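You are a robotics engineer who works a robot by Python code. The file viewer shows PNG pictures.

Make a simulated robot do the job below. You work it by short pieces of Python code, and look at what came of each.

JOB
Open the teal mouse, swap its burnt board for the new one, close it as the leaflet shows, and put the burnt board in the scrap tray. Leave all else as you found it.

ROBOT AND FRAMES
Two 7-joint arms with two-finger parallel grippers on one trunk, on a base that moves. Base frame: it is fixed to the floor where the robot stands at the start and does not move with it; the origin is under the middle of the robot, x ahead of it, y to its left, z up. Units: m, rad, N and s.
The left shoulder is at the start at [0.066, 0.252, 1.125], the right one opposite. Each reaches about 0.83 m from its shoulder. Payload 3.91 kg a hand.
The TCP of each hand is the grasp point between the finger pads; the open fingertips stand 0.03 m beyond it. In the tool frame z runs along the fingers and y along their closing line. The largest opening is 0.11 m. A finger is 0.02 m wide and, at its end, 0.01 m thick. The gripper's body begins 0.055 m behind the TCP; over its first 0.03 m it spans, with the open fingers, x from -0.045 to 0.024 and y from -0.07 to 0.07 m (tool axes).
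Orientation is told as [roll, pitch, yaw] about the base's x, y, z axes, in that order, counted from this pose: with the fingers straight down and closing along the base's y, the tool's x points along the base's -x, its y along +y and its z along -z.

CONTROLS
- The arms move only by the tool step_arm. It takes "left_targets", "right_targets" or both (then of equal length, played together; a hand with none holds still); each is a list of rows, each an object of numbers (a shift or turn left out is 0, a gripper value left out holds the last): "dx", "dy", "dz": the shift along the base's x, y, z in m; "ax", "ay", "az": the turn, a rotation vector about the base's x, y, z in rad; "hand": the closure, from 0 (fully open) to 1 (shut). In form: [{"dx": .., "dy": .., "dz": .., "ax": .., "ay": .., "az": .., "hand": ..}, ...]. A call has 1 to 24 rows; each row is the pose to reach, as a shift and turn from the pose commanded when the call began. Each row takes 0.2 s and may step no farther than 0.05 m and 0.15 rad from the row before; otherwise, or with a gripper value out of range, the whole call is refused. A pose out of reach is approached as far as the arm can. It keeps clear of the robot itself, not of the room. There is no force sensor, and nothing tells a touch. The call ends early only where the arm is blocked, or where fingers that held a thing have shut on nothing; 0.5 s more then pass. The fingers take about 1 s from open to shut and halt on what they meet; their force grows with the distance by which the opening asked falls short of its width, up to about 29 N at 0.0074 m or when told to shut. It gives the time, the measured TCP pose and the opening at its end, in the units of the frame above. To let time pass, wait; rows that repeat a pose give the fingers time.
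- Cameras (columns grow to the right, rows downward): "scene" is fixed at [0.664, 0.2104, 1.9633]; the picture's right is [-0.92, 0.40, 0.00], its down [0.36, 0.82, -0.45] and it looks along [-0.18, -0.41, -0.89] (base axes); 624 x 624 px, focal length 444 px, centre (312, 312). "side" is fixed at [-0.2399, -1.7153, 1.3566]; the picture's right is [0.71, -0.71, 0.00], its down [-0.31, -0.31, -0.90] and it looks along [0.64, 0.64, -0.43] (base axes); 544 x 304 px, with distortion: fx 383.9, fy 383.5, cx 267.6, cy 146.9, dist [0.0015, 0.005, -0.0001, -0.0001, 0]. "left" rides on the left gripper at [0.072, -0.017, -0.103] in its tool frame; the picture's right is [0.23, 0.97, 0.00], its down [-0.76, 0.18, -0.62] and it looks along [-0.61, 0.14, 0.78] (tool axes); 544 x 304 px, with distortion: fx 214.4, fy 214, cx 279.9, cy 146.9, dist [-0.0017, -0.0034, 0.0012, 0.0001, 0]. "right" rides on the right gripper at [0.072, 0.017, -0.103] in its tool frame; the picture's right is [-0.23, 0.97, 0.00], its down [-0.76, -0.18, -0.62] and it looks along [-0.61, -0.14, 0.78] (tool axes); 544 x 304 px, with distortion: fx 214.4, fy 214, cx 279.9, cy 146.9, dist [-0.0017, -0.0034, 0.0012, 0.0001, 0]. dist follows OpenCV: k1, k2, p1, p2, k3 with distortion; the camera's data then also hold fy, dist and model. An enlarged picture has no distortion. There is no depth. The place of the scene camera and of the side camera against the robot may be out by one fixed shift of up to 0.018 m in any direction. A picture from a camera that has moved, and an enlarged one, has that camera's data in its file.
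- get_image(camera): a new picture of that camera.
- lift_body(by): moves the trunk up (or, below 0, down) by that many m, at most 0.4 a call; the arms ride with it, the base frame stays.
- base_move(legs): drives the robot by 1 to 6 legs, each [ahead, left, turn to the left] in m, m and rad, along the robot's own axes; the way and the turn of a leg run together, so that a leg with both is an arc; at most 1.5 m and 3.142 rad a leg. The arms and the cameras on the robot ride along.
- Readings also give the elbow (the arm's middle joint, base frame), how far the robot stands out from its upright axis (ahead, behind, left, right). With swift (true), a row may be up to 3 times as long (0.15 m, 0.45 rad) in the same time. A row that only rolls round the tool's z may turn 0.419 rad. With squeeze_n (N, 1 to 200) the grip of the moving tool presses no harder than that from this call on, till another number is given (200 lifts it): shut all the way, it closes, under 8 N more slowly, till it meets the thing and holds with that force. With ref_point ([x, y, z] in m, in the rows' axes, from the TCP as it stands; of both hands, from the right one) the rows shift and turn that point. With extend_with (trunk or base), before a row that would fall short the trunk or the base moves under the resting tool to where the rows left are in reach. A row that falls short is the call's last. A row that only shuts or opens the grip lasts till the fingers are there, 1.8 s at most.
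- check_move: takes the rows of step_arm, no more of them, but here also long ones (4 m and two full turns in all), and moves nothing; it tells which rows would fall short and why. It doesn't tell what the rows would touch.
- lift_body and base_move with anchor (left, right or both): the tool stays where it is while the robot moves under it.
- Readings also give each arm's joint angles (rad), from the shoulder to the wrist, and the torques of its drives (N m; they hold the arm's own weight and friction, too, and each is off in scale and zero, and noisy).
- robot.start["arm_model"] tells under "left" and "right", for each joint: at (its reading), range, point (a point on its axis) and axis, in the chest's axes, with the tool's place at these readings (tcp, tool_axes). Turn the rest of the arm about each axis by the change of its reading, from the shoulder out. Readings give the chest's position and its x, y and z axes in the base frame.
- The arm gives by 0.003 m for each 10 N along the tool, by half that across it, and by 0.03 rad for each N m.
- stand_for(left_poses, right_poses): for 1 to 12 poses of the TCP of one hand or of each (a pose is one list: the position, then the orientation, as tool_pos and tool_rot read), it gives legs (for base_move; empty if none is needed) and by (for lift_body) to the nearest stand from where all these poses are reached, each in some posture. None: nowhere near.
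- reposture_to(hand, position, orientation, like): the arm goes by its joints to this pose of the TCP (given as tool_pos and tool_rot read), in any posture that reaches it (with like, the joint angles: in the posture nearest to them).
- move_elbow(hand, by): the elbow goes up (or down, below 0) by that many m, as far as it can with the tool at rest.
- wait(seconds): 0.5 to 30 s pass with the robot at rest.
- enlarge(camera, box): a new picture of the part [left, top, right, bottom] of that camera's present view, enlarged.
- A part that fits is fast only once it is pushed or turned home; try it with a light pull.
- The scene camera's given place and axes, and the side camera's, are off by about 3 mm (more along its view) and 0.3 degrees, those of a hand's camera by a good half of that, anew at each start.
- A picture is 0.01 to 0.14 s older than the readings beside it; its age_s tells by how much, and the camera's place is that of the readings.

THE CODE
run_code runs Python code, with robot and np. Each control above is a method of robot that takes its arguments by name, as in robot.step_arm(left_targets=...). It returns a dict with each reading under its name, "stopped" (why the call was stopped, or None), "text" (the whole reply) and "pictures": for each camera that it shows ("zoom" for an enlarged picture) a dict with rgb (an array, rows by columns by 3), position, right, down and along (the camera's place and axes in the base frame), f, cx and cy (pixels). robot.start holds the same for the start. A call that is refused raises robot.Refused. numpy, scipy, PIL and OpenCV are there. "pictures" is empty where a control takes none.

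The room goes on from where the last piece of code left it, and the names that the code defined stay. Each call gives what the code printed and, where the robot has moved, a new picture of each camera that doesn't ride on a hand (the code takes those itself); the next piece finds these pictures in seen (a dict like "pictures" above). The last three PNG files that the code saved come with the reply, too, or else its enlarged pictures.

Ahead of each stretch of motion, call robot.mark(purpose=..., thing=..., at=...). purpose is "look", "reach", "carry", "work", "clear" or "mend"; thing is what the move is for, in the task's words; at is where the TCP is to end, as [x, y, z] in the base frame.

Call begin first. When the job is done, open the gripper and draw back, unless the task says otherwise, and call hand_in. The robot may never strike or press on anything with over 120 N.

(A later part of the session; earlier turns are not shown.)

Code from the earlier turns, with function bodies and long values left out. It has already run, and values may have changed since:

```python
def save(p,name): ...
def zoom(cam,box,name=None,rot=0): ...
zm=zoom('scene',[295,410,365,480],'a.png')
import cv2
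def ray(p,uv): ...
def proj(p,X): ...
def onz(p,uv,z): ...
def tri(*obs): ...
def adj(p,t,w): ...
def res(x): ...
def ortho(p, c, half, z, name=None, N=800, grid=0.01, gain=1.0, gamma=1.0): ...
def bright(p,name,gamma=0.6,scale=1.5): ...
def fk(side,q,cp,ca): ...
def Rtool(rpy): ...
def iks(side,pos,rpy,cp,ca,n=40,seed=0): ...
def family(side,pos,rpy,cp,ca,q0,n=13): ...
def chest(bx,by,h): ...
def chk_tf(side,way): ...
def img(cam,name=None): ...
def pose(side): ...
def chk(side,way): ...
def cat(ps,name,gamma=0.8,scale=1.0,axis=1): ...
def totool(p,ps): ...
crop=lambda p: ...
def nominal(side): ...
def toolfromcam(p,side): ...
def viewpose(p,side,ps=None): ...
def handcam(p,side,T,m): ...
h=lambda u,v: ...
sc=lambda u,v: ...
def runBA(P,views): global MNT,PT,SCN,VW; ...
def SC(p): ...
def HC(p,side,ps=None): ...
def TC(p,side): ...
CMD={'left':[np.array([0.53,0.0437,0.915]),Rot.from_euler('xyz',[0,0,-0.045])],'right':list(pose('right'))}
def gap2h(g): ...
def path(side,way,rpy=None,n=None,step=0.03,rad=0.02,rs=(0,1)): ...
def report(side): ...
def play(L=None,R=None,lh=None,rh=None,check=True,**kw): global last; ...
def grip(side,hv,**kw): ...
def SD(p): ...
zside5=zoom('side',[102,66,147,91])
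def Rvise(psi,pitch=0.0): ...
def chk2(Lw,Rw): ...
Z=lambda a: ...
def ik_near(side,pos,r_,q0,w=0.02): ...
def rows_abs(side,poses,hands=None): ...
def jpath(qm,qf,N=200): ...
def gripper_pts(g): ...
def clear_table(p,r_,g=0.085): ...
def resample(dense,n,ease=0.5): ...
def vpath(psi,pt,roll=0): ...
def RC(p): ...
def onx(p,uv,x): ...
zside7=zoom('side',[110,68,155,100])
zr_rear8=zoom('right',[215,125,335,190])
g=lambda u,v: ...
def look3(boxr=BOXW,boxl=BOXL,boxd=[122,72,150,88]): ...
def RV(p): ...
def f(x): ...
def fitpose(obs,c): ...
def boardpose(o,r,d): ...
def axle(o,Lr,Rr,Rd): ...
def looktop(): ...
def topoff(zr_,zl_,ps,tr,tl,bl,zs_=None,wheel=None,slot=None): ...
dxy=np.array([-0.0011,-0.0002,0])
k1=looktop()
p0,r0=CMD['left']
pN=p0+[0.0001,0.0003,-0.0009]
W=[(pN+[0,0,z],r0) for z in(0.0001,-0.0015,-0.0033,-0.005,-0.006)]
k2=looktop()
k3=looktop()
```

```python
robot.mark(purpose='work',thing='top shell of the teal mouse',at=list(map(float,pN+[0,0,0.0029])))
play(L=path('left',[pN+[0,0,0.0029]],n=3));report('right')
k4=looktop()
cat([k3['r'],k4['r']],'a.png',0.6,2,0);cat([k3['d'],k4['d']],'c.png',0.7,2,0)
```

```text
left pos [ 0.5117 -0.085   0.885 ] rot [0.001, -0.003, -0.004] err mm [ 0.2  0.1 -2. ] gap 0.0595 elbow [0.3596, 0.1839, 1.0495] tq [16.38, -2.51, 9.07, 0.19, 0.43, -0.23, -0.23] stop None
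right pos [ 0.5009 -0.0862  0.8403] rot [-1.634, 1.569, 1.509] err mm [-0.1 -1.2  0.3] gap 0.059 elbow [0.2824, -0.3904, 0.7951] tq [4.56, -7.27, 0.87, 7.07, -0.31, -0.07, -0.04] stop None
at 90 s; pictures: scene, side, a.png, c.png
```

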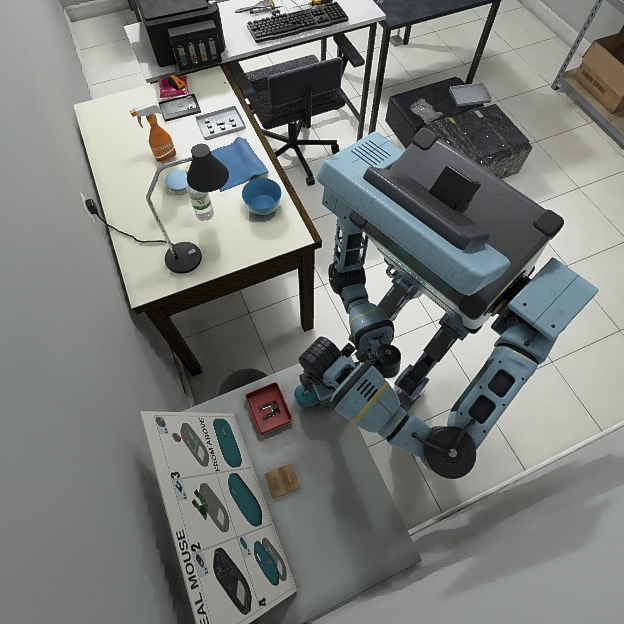

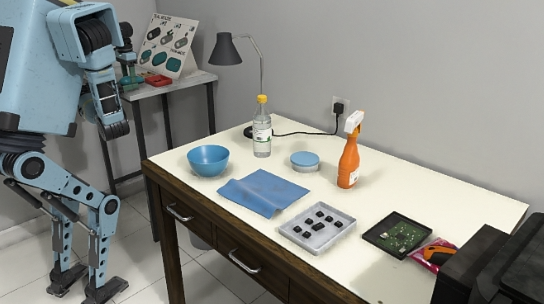

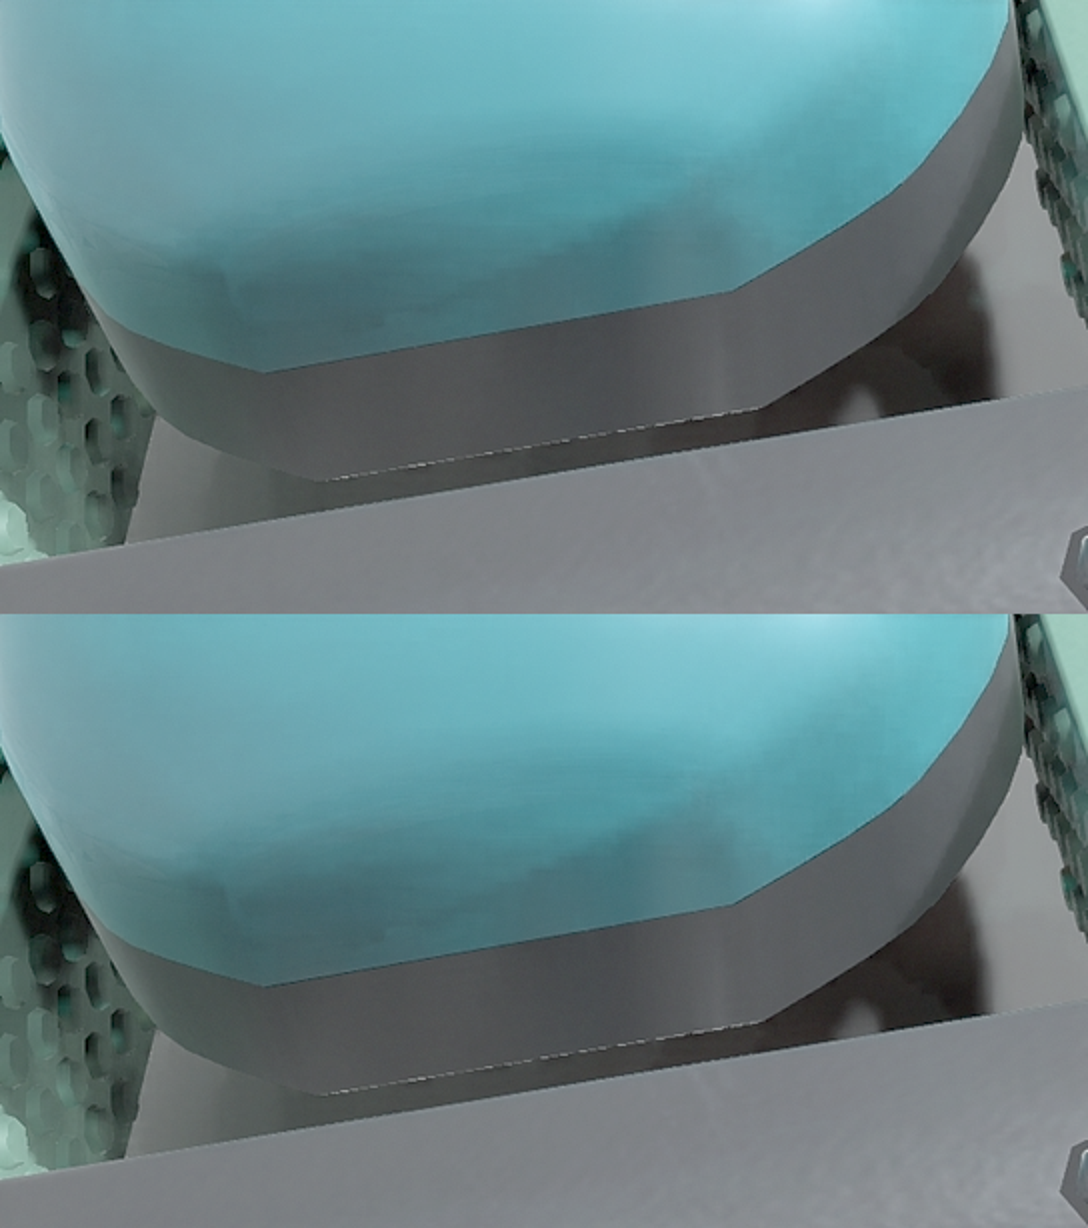

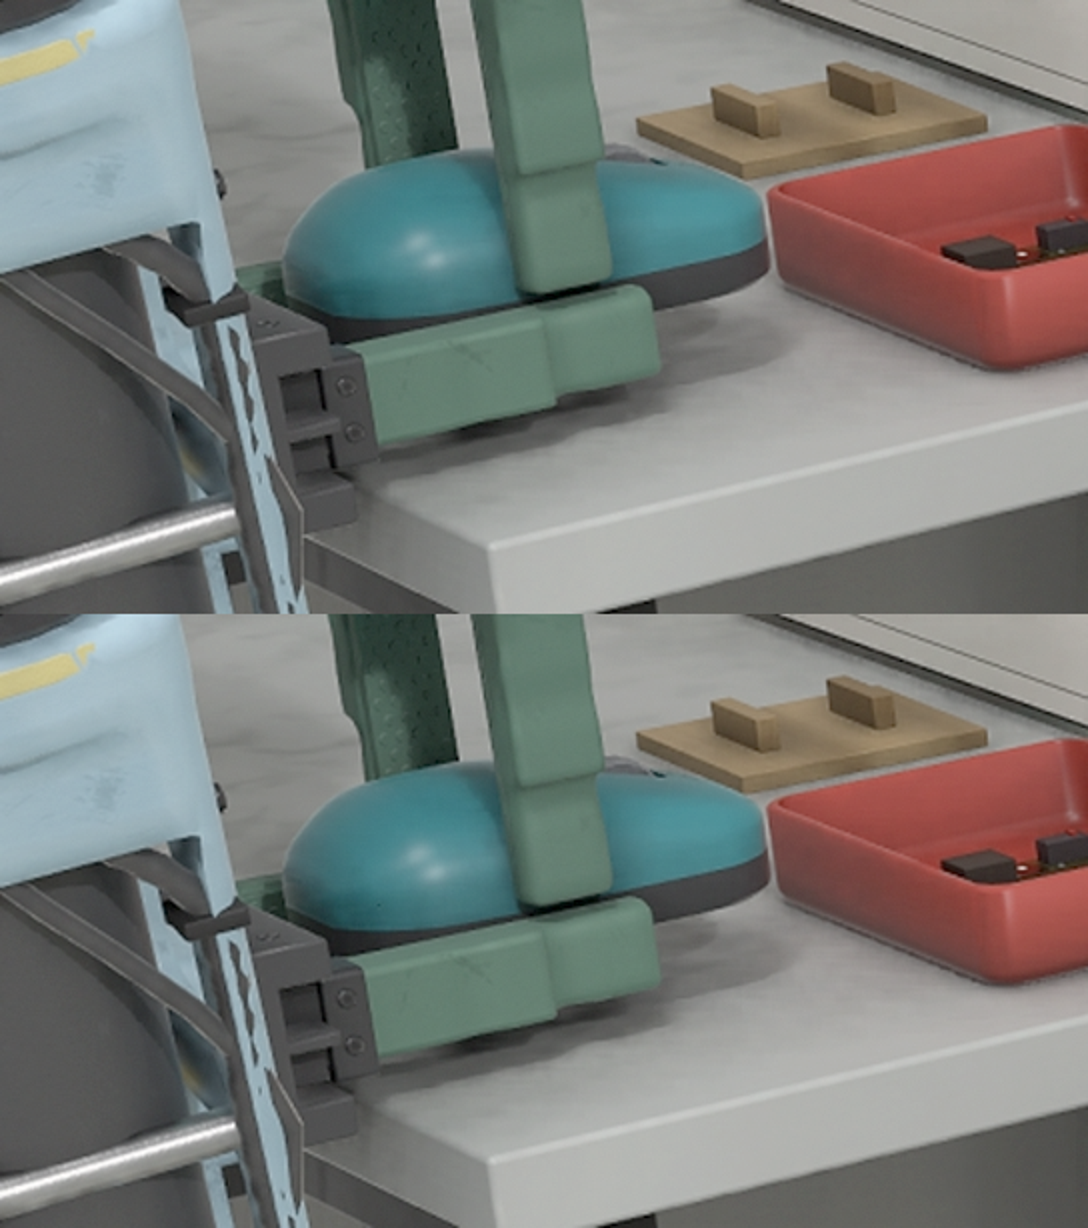

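```python
robot.mark(purpose='clear',thing='base of the teal mouse',at=[0.501,-0.085,0.84])
grip('right',gap2h(0.088));report('left')
k5=looktop()
def green_dark(o):return np.asarray(o['l']['rgb']).astype(float)
cat([k5['r'],k5['d']],'c.png',0.7,2,0)
dif=np.abs(cv2.GaussianBlur(np.asarray(k5['r']['rgb']).astype(np.float32),(0,0),2)-cv2.GaussianBlur(np.asarray(k4['r']['rgb']).astype(np.float32),(0,0),2))[185:210,170:350].mean();print('dif',dif)
assert dif<20
p0,r0=CMD['left'];MP=np.array([0.5315,0.0458,0.8632])
robot.mark(purpose='carry',thing='teal mouse',at=MP.tolist())
W=path('left',[[p0[0],p0[1],0.912],[MP[0],MP[1],0.906],MP+[0,0,0.003]],[0.001,-0.006,-0.054],n=15,rad=0.013,rs=(0.15,0.8))
W+=[(MP+[0,0,0.001],W[-1][1]),(MP,W[-1][1])]
print(np.array([w[0] for w in W]))
play(L=W)
zr_f=zoom('right',[40,90,200,210]);zd_f=zoom('side',[102,66,147,91])
cat([zside5,zd_f],'a.png',0.7,2,0);cat([zr_f,zoom('left',[225,135,315,185])],'b.png',0.7,2,0)
```

```text
right pos [ 0.4996 -0.084   0.8396] rot [-1.644, 1.57, 1.499] err mm [-1.4  1.  -0.4] gap 0.0878 elbow [0.2805, -0.3884, 0.7977] tq [4.93, -8.57, 0.74, 7.7, -0.6, 0.08, -0.05] stop None
left pos [ 0.5117 -0.0841  0.8866] rot [0.002, 0.0, -0.004] err mm [ 0.2  1.  -0.4] gap 0.0595 elbow [0.3599, 0.1866, 1.0507] tq [15.77, -2.25, 8.84, -0.08, 0.35, -0.07, -0.21] stop None
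dif 2.8163967
[[ 0.5115 -0.0851  0.8923]
 [ 0.5115 -0.085   0.9007]
 [ 0.5125 -0.0785  0.9086]
 [ 0.5144 -0.066   0.9109]
 [ 0.5166 -0.0516  0.9105]
 [ 0.519  -0.0361  0.9098]
 [ 0.5215 -0.02    0.909 ]
 [ 0.524  -0.0036  0.9083]
 [ 0.5264  0.0126  0.9075]
 [ 0.5288  0.0281  0.9068]
 [ 0.5308  0.0414  0.9027]
 [ 0.5315  0.0456  0.8907]
 [ 0.5315  0.0458  0.8799]
 [ 0.5315  0.0458  0.8715]
 [ 0.5315  0.0458  0.8662]
 [ 0.5315  0.0458  0.8642]
 [ 0.5315  0.0458  0.8632]]
left pos [0.5332 0.0462 0.8638] rot [0.002, -0.007, -0.056] err mm [1.7 0.4 0.6] gap 0.0595 elbow [0.3086, 0.2571, 1.0444] tq [15.19, -0.34, 7.91, 0.17, 0.31, 0.03, -0.2] stop None
at 94 s; pictures: scene, side, c.png, a.png, b.png
```

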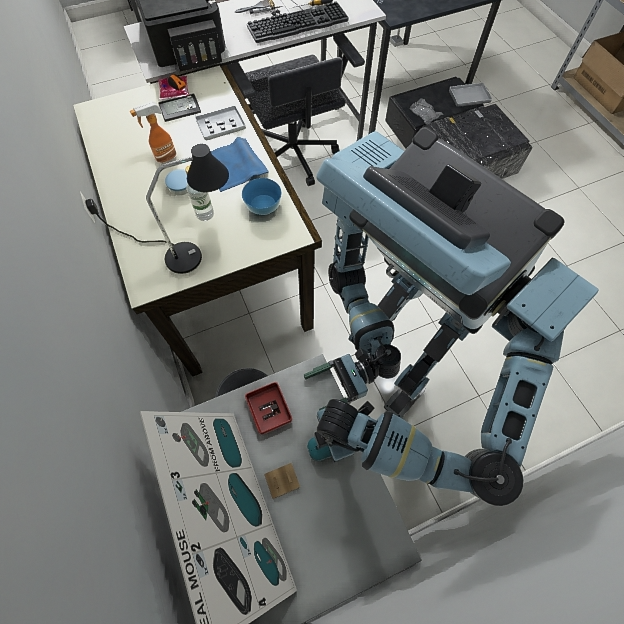

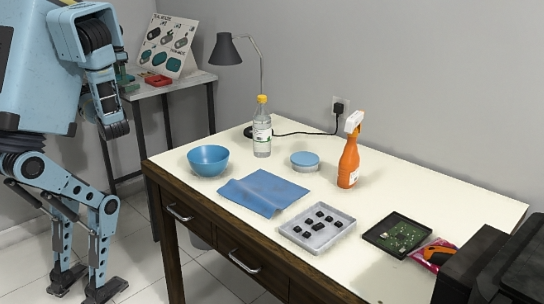

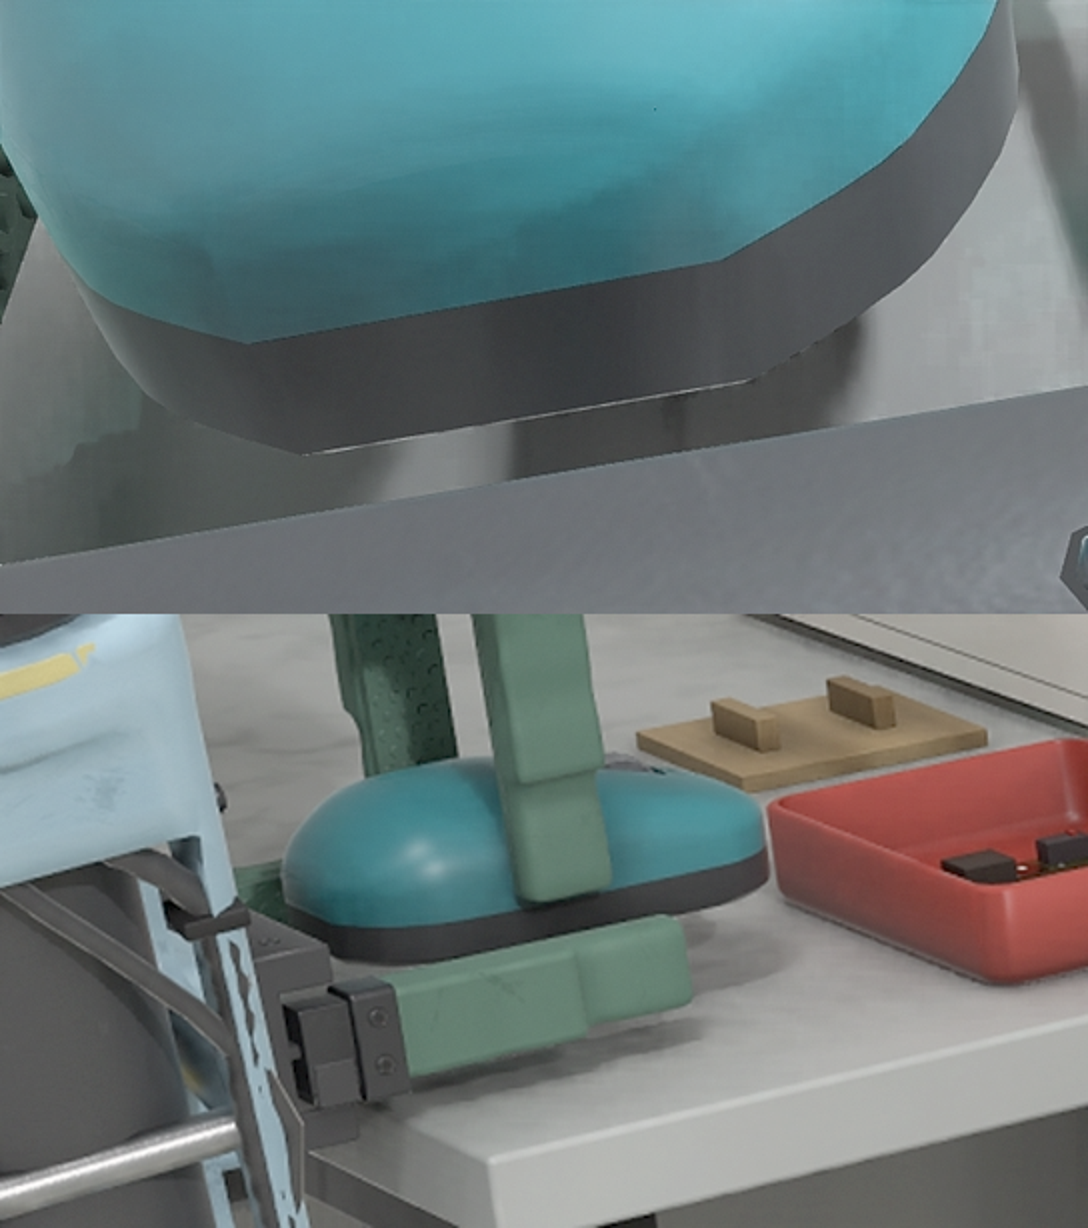

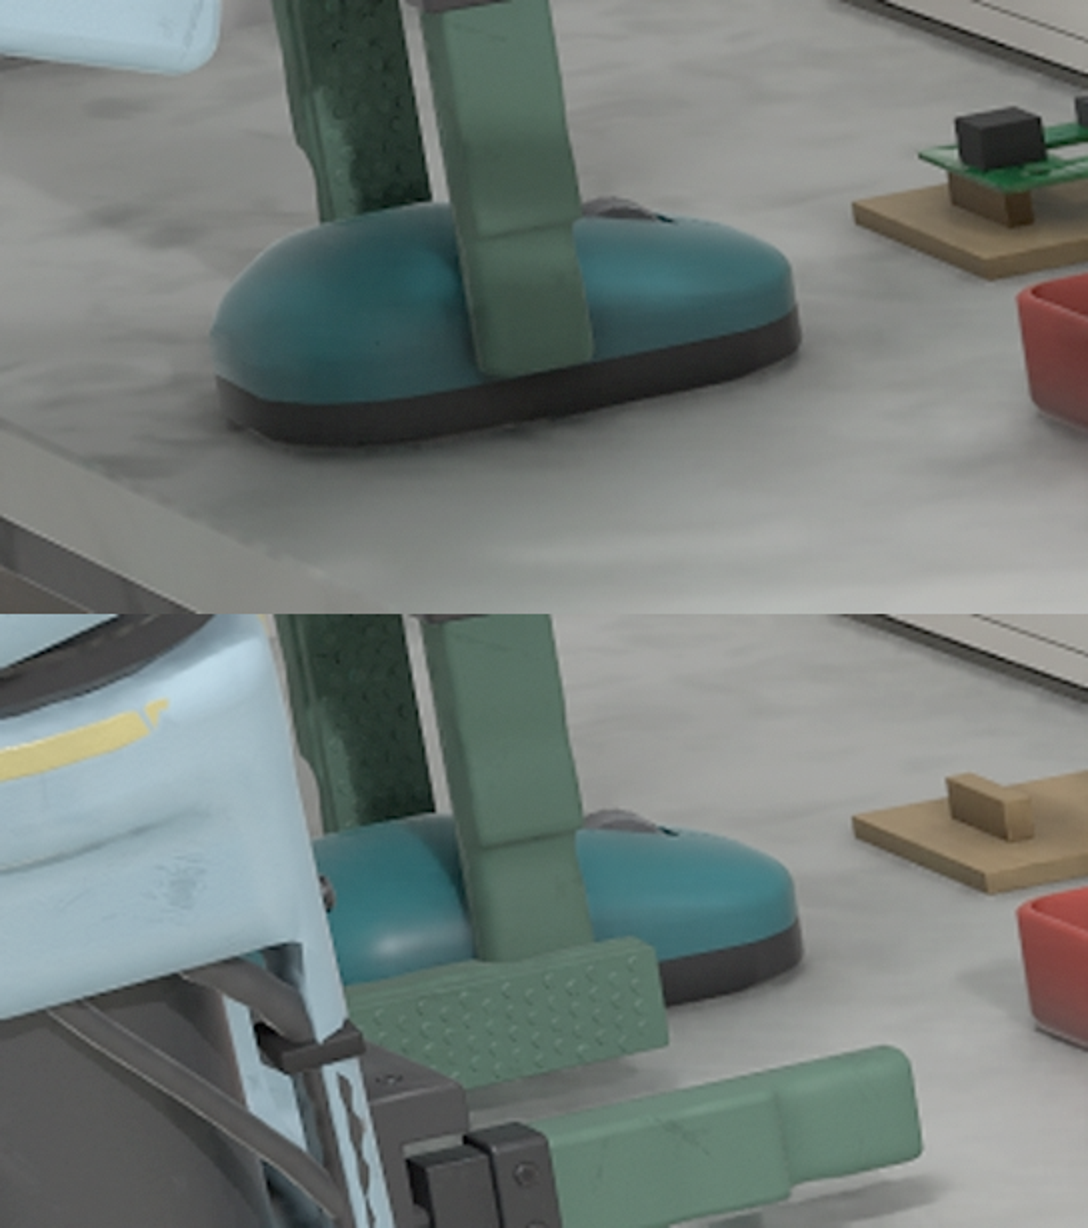

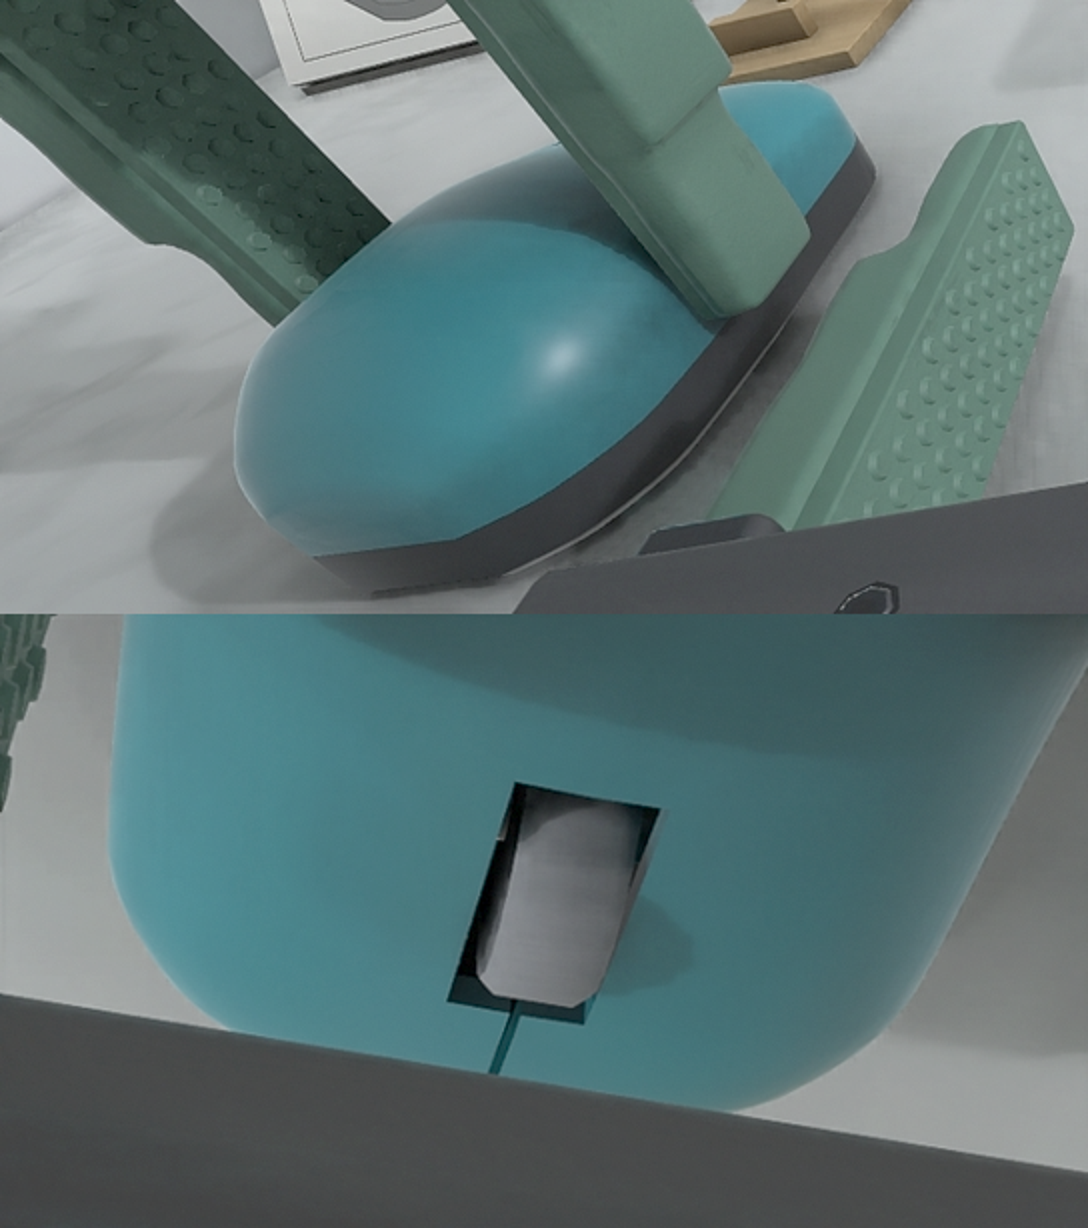

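```python
LE=np.array([0.645,0.185,0.96]);RE=np.array([0.478,-0.135,0.9])
robot.mark(purpose='clear',thing='teal mouse',at=LE.tolist())
grip('left',gap2h(0.082))
p0,r0=CMD['left'];q0,_=CMD['right']
WL=path('left',[[p0[0]+0.004,p0[1],0.925],[0.62,0.1,0.95],LE],[0,0,0],n=12,rad=0.025)
WR=path('right',[[0.492,-0.088,0.885],RE],Rvise(0.2),n=12,rad=0.02,rs=(0.4,1))
print([round(float(clear_table(*d,0.11)),3) for d in WR])
play(L=WL,R=WR,lh=[gap2h(0.082)]*3+[0.0]*9,rh=[gap2h(0.088)]*4+[0.0]*8,squeeze_n=200)
zm2=zoom('scene',[295,410,365,480]);cat([zm,zm2],'a.png',0.7,1,1)
zoom('scene',[225,365,365,505],'b.png');cat([zoom('right',[130,60,330,175]),zoom('side',[100,60,180,105])],'c.png',0.7,2,0)
```

```text
left pos [0.5311 0.0459 0.8613] rot [0.002, -0.007, -0.056] err mm [-0.4  0.1 -1.9] gap 0.0823 elbow [0.3061, 0.256, 1.0463] tq [16.14, -0.91, 8.6, -0.28, 0.4, -0.08, -0.24] stop None
[0.012, 0.013, 0.014, 0.016, 0.019, 0.024, 0.028, 0.031, 0.036, 0.038, 0.04, 0.041]
left pos [0.6455 0.1843 0.9618] rot [-0.002, 0.001, -0.003] err mm [ 0.5 -0.7  1.8] gap 0.11 elbow [0.3405, 0.227, 1.1096] tq [19.48, -0.44, 6.88, -0.13, 0.3, -0.06, -0.18] stop None
right pos [ 0.4782 -0.1359  0.9   ] rot [0.678, 1.568, -2.265] err mm [ 0.2 -0.9  0. ] gap 0.11 elbow [0.2849, -0.4627, 0.7991] tq [3.89, -5.27, 1.25, 7.46, -0.54, 0.25, 0.0] stop None
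at 98 s; pictures: scene, side, a.png, b.png, c.png
```

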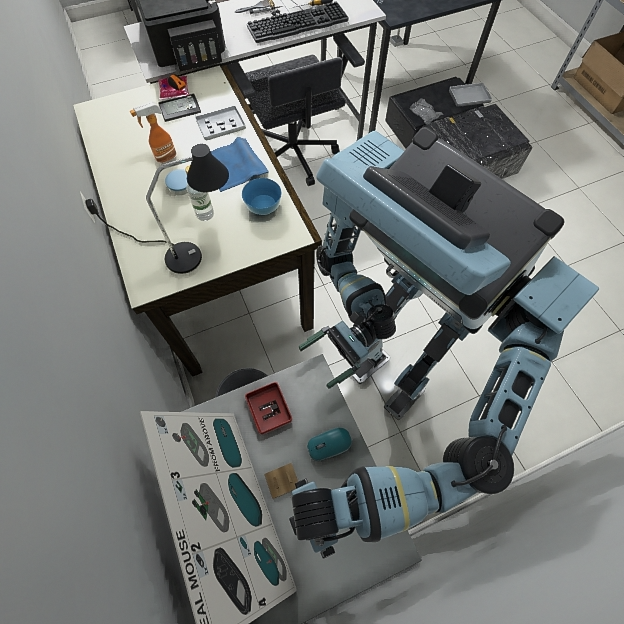

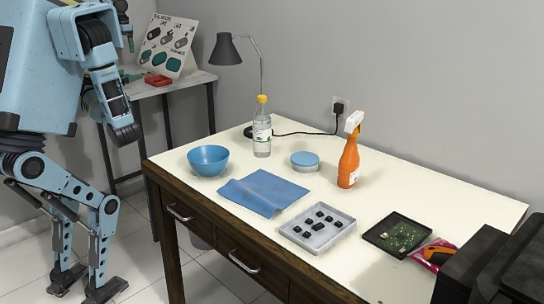

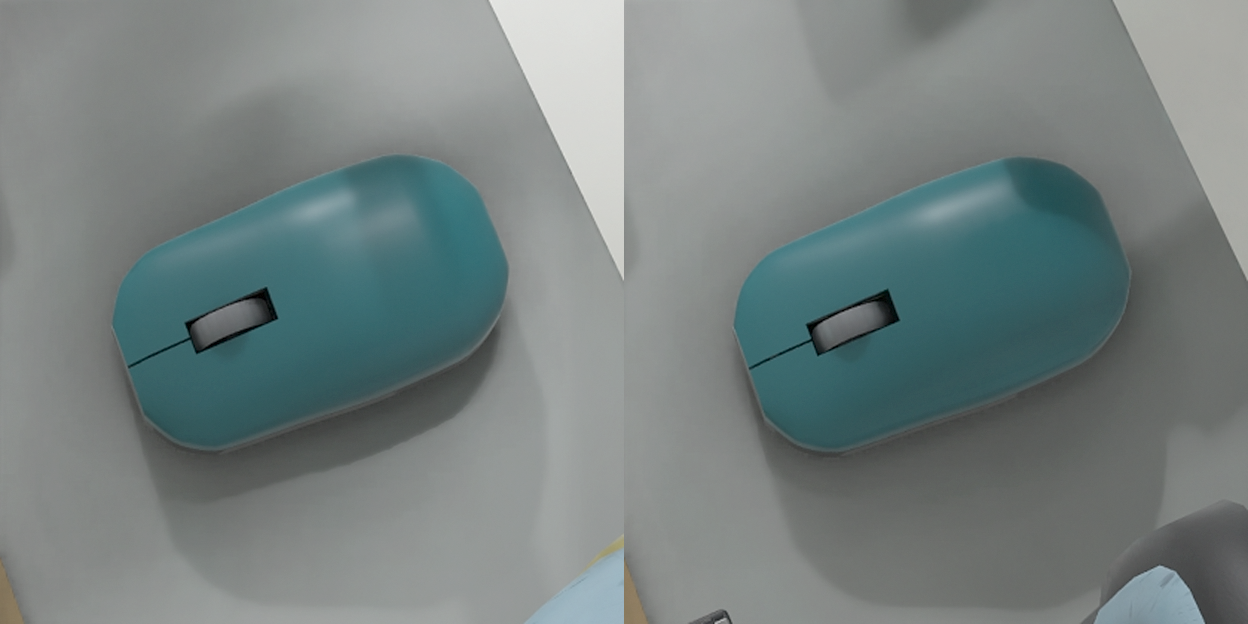

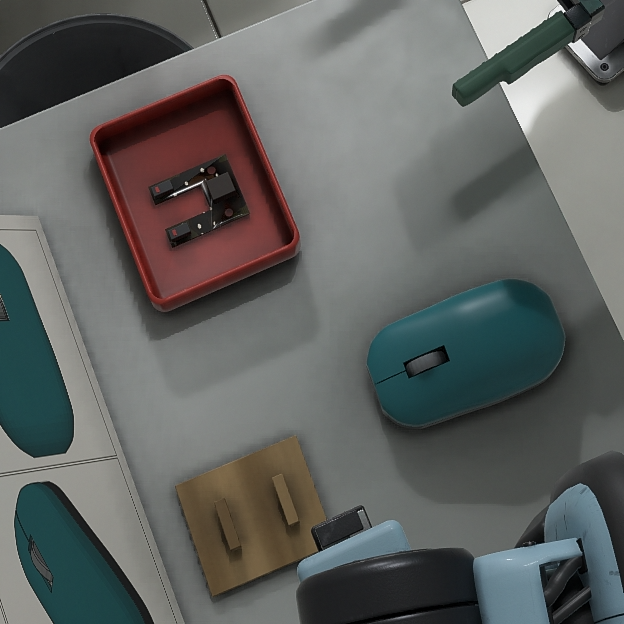

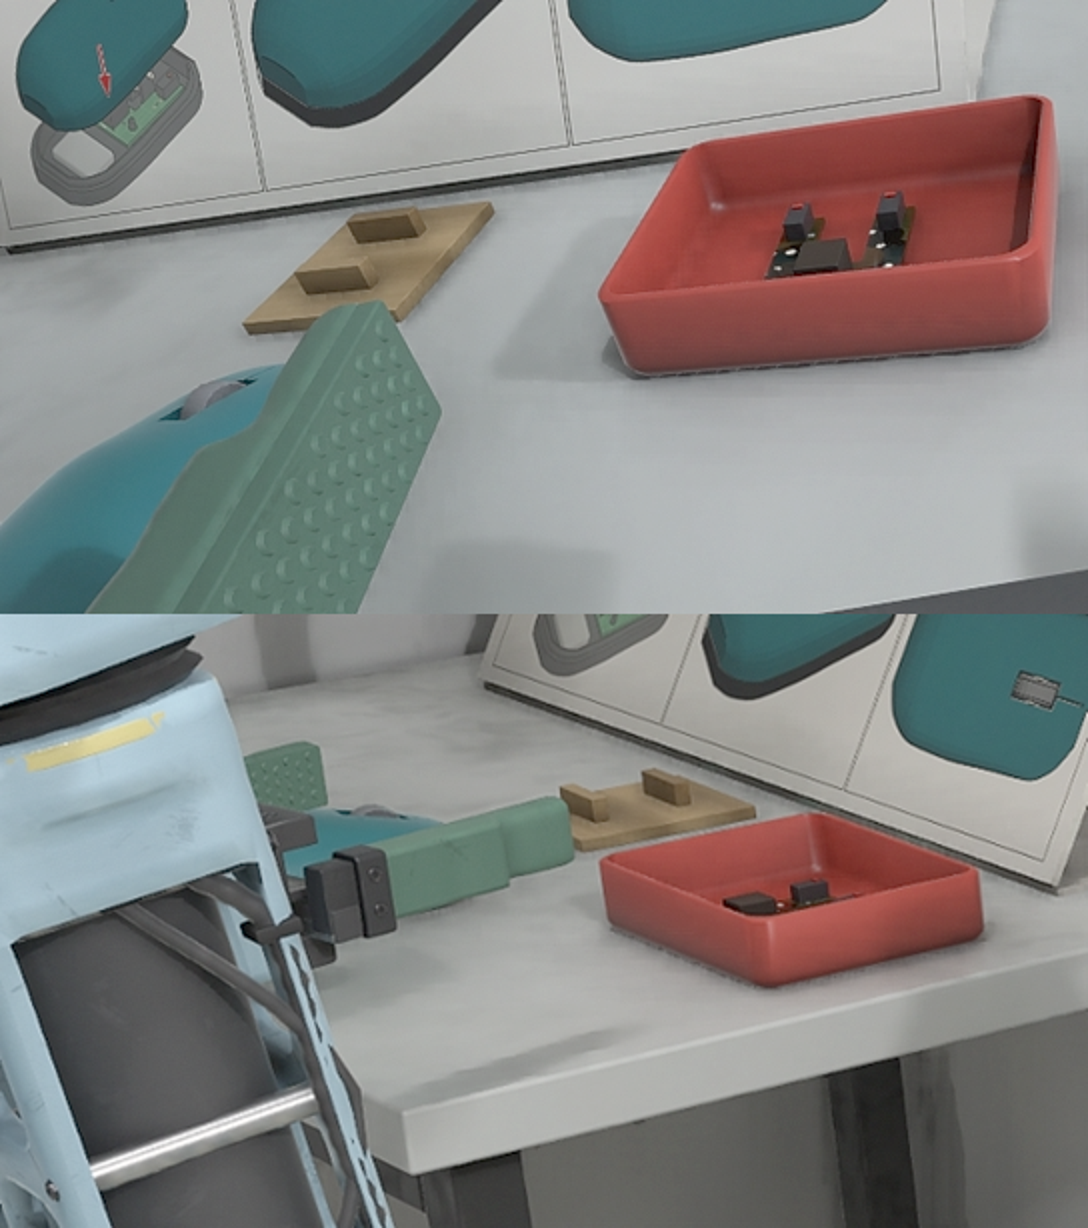

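Request:
hand_in()

```text
Handed in.
```

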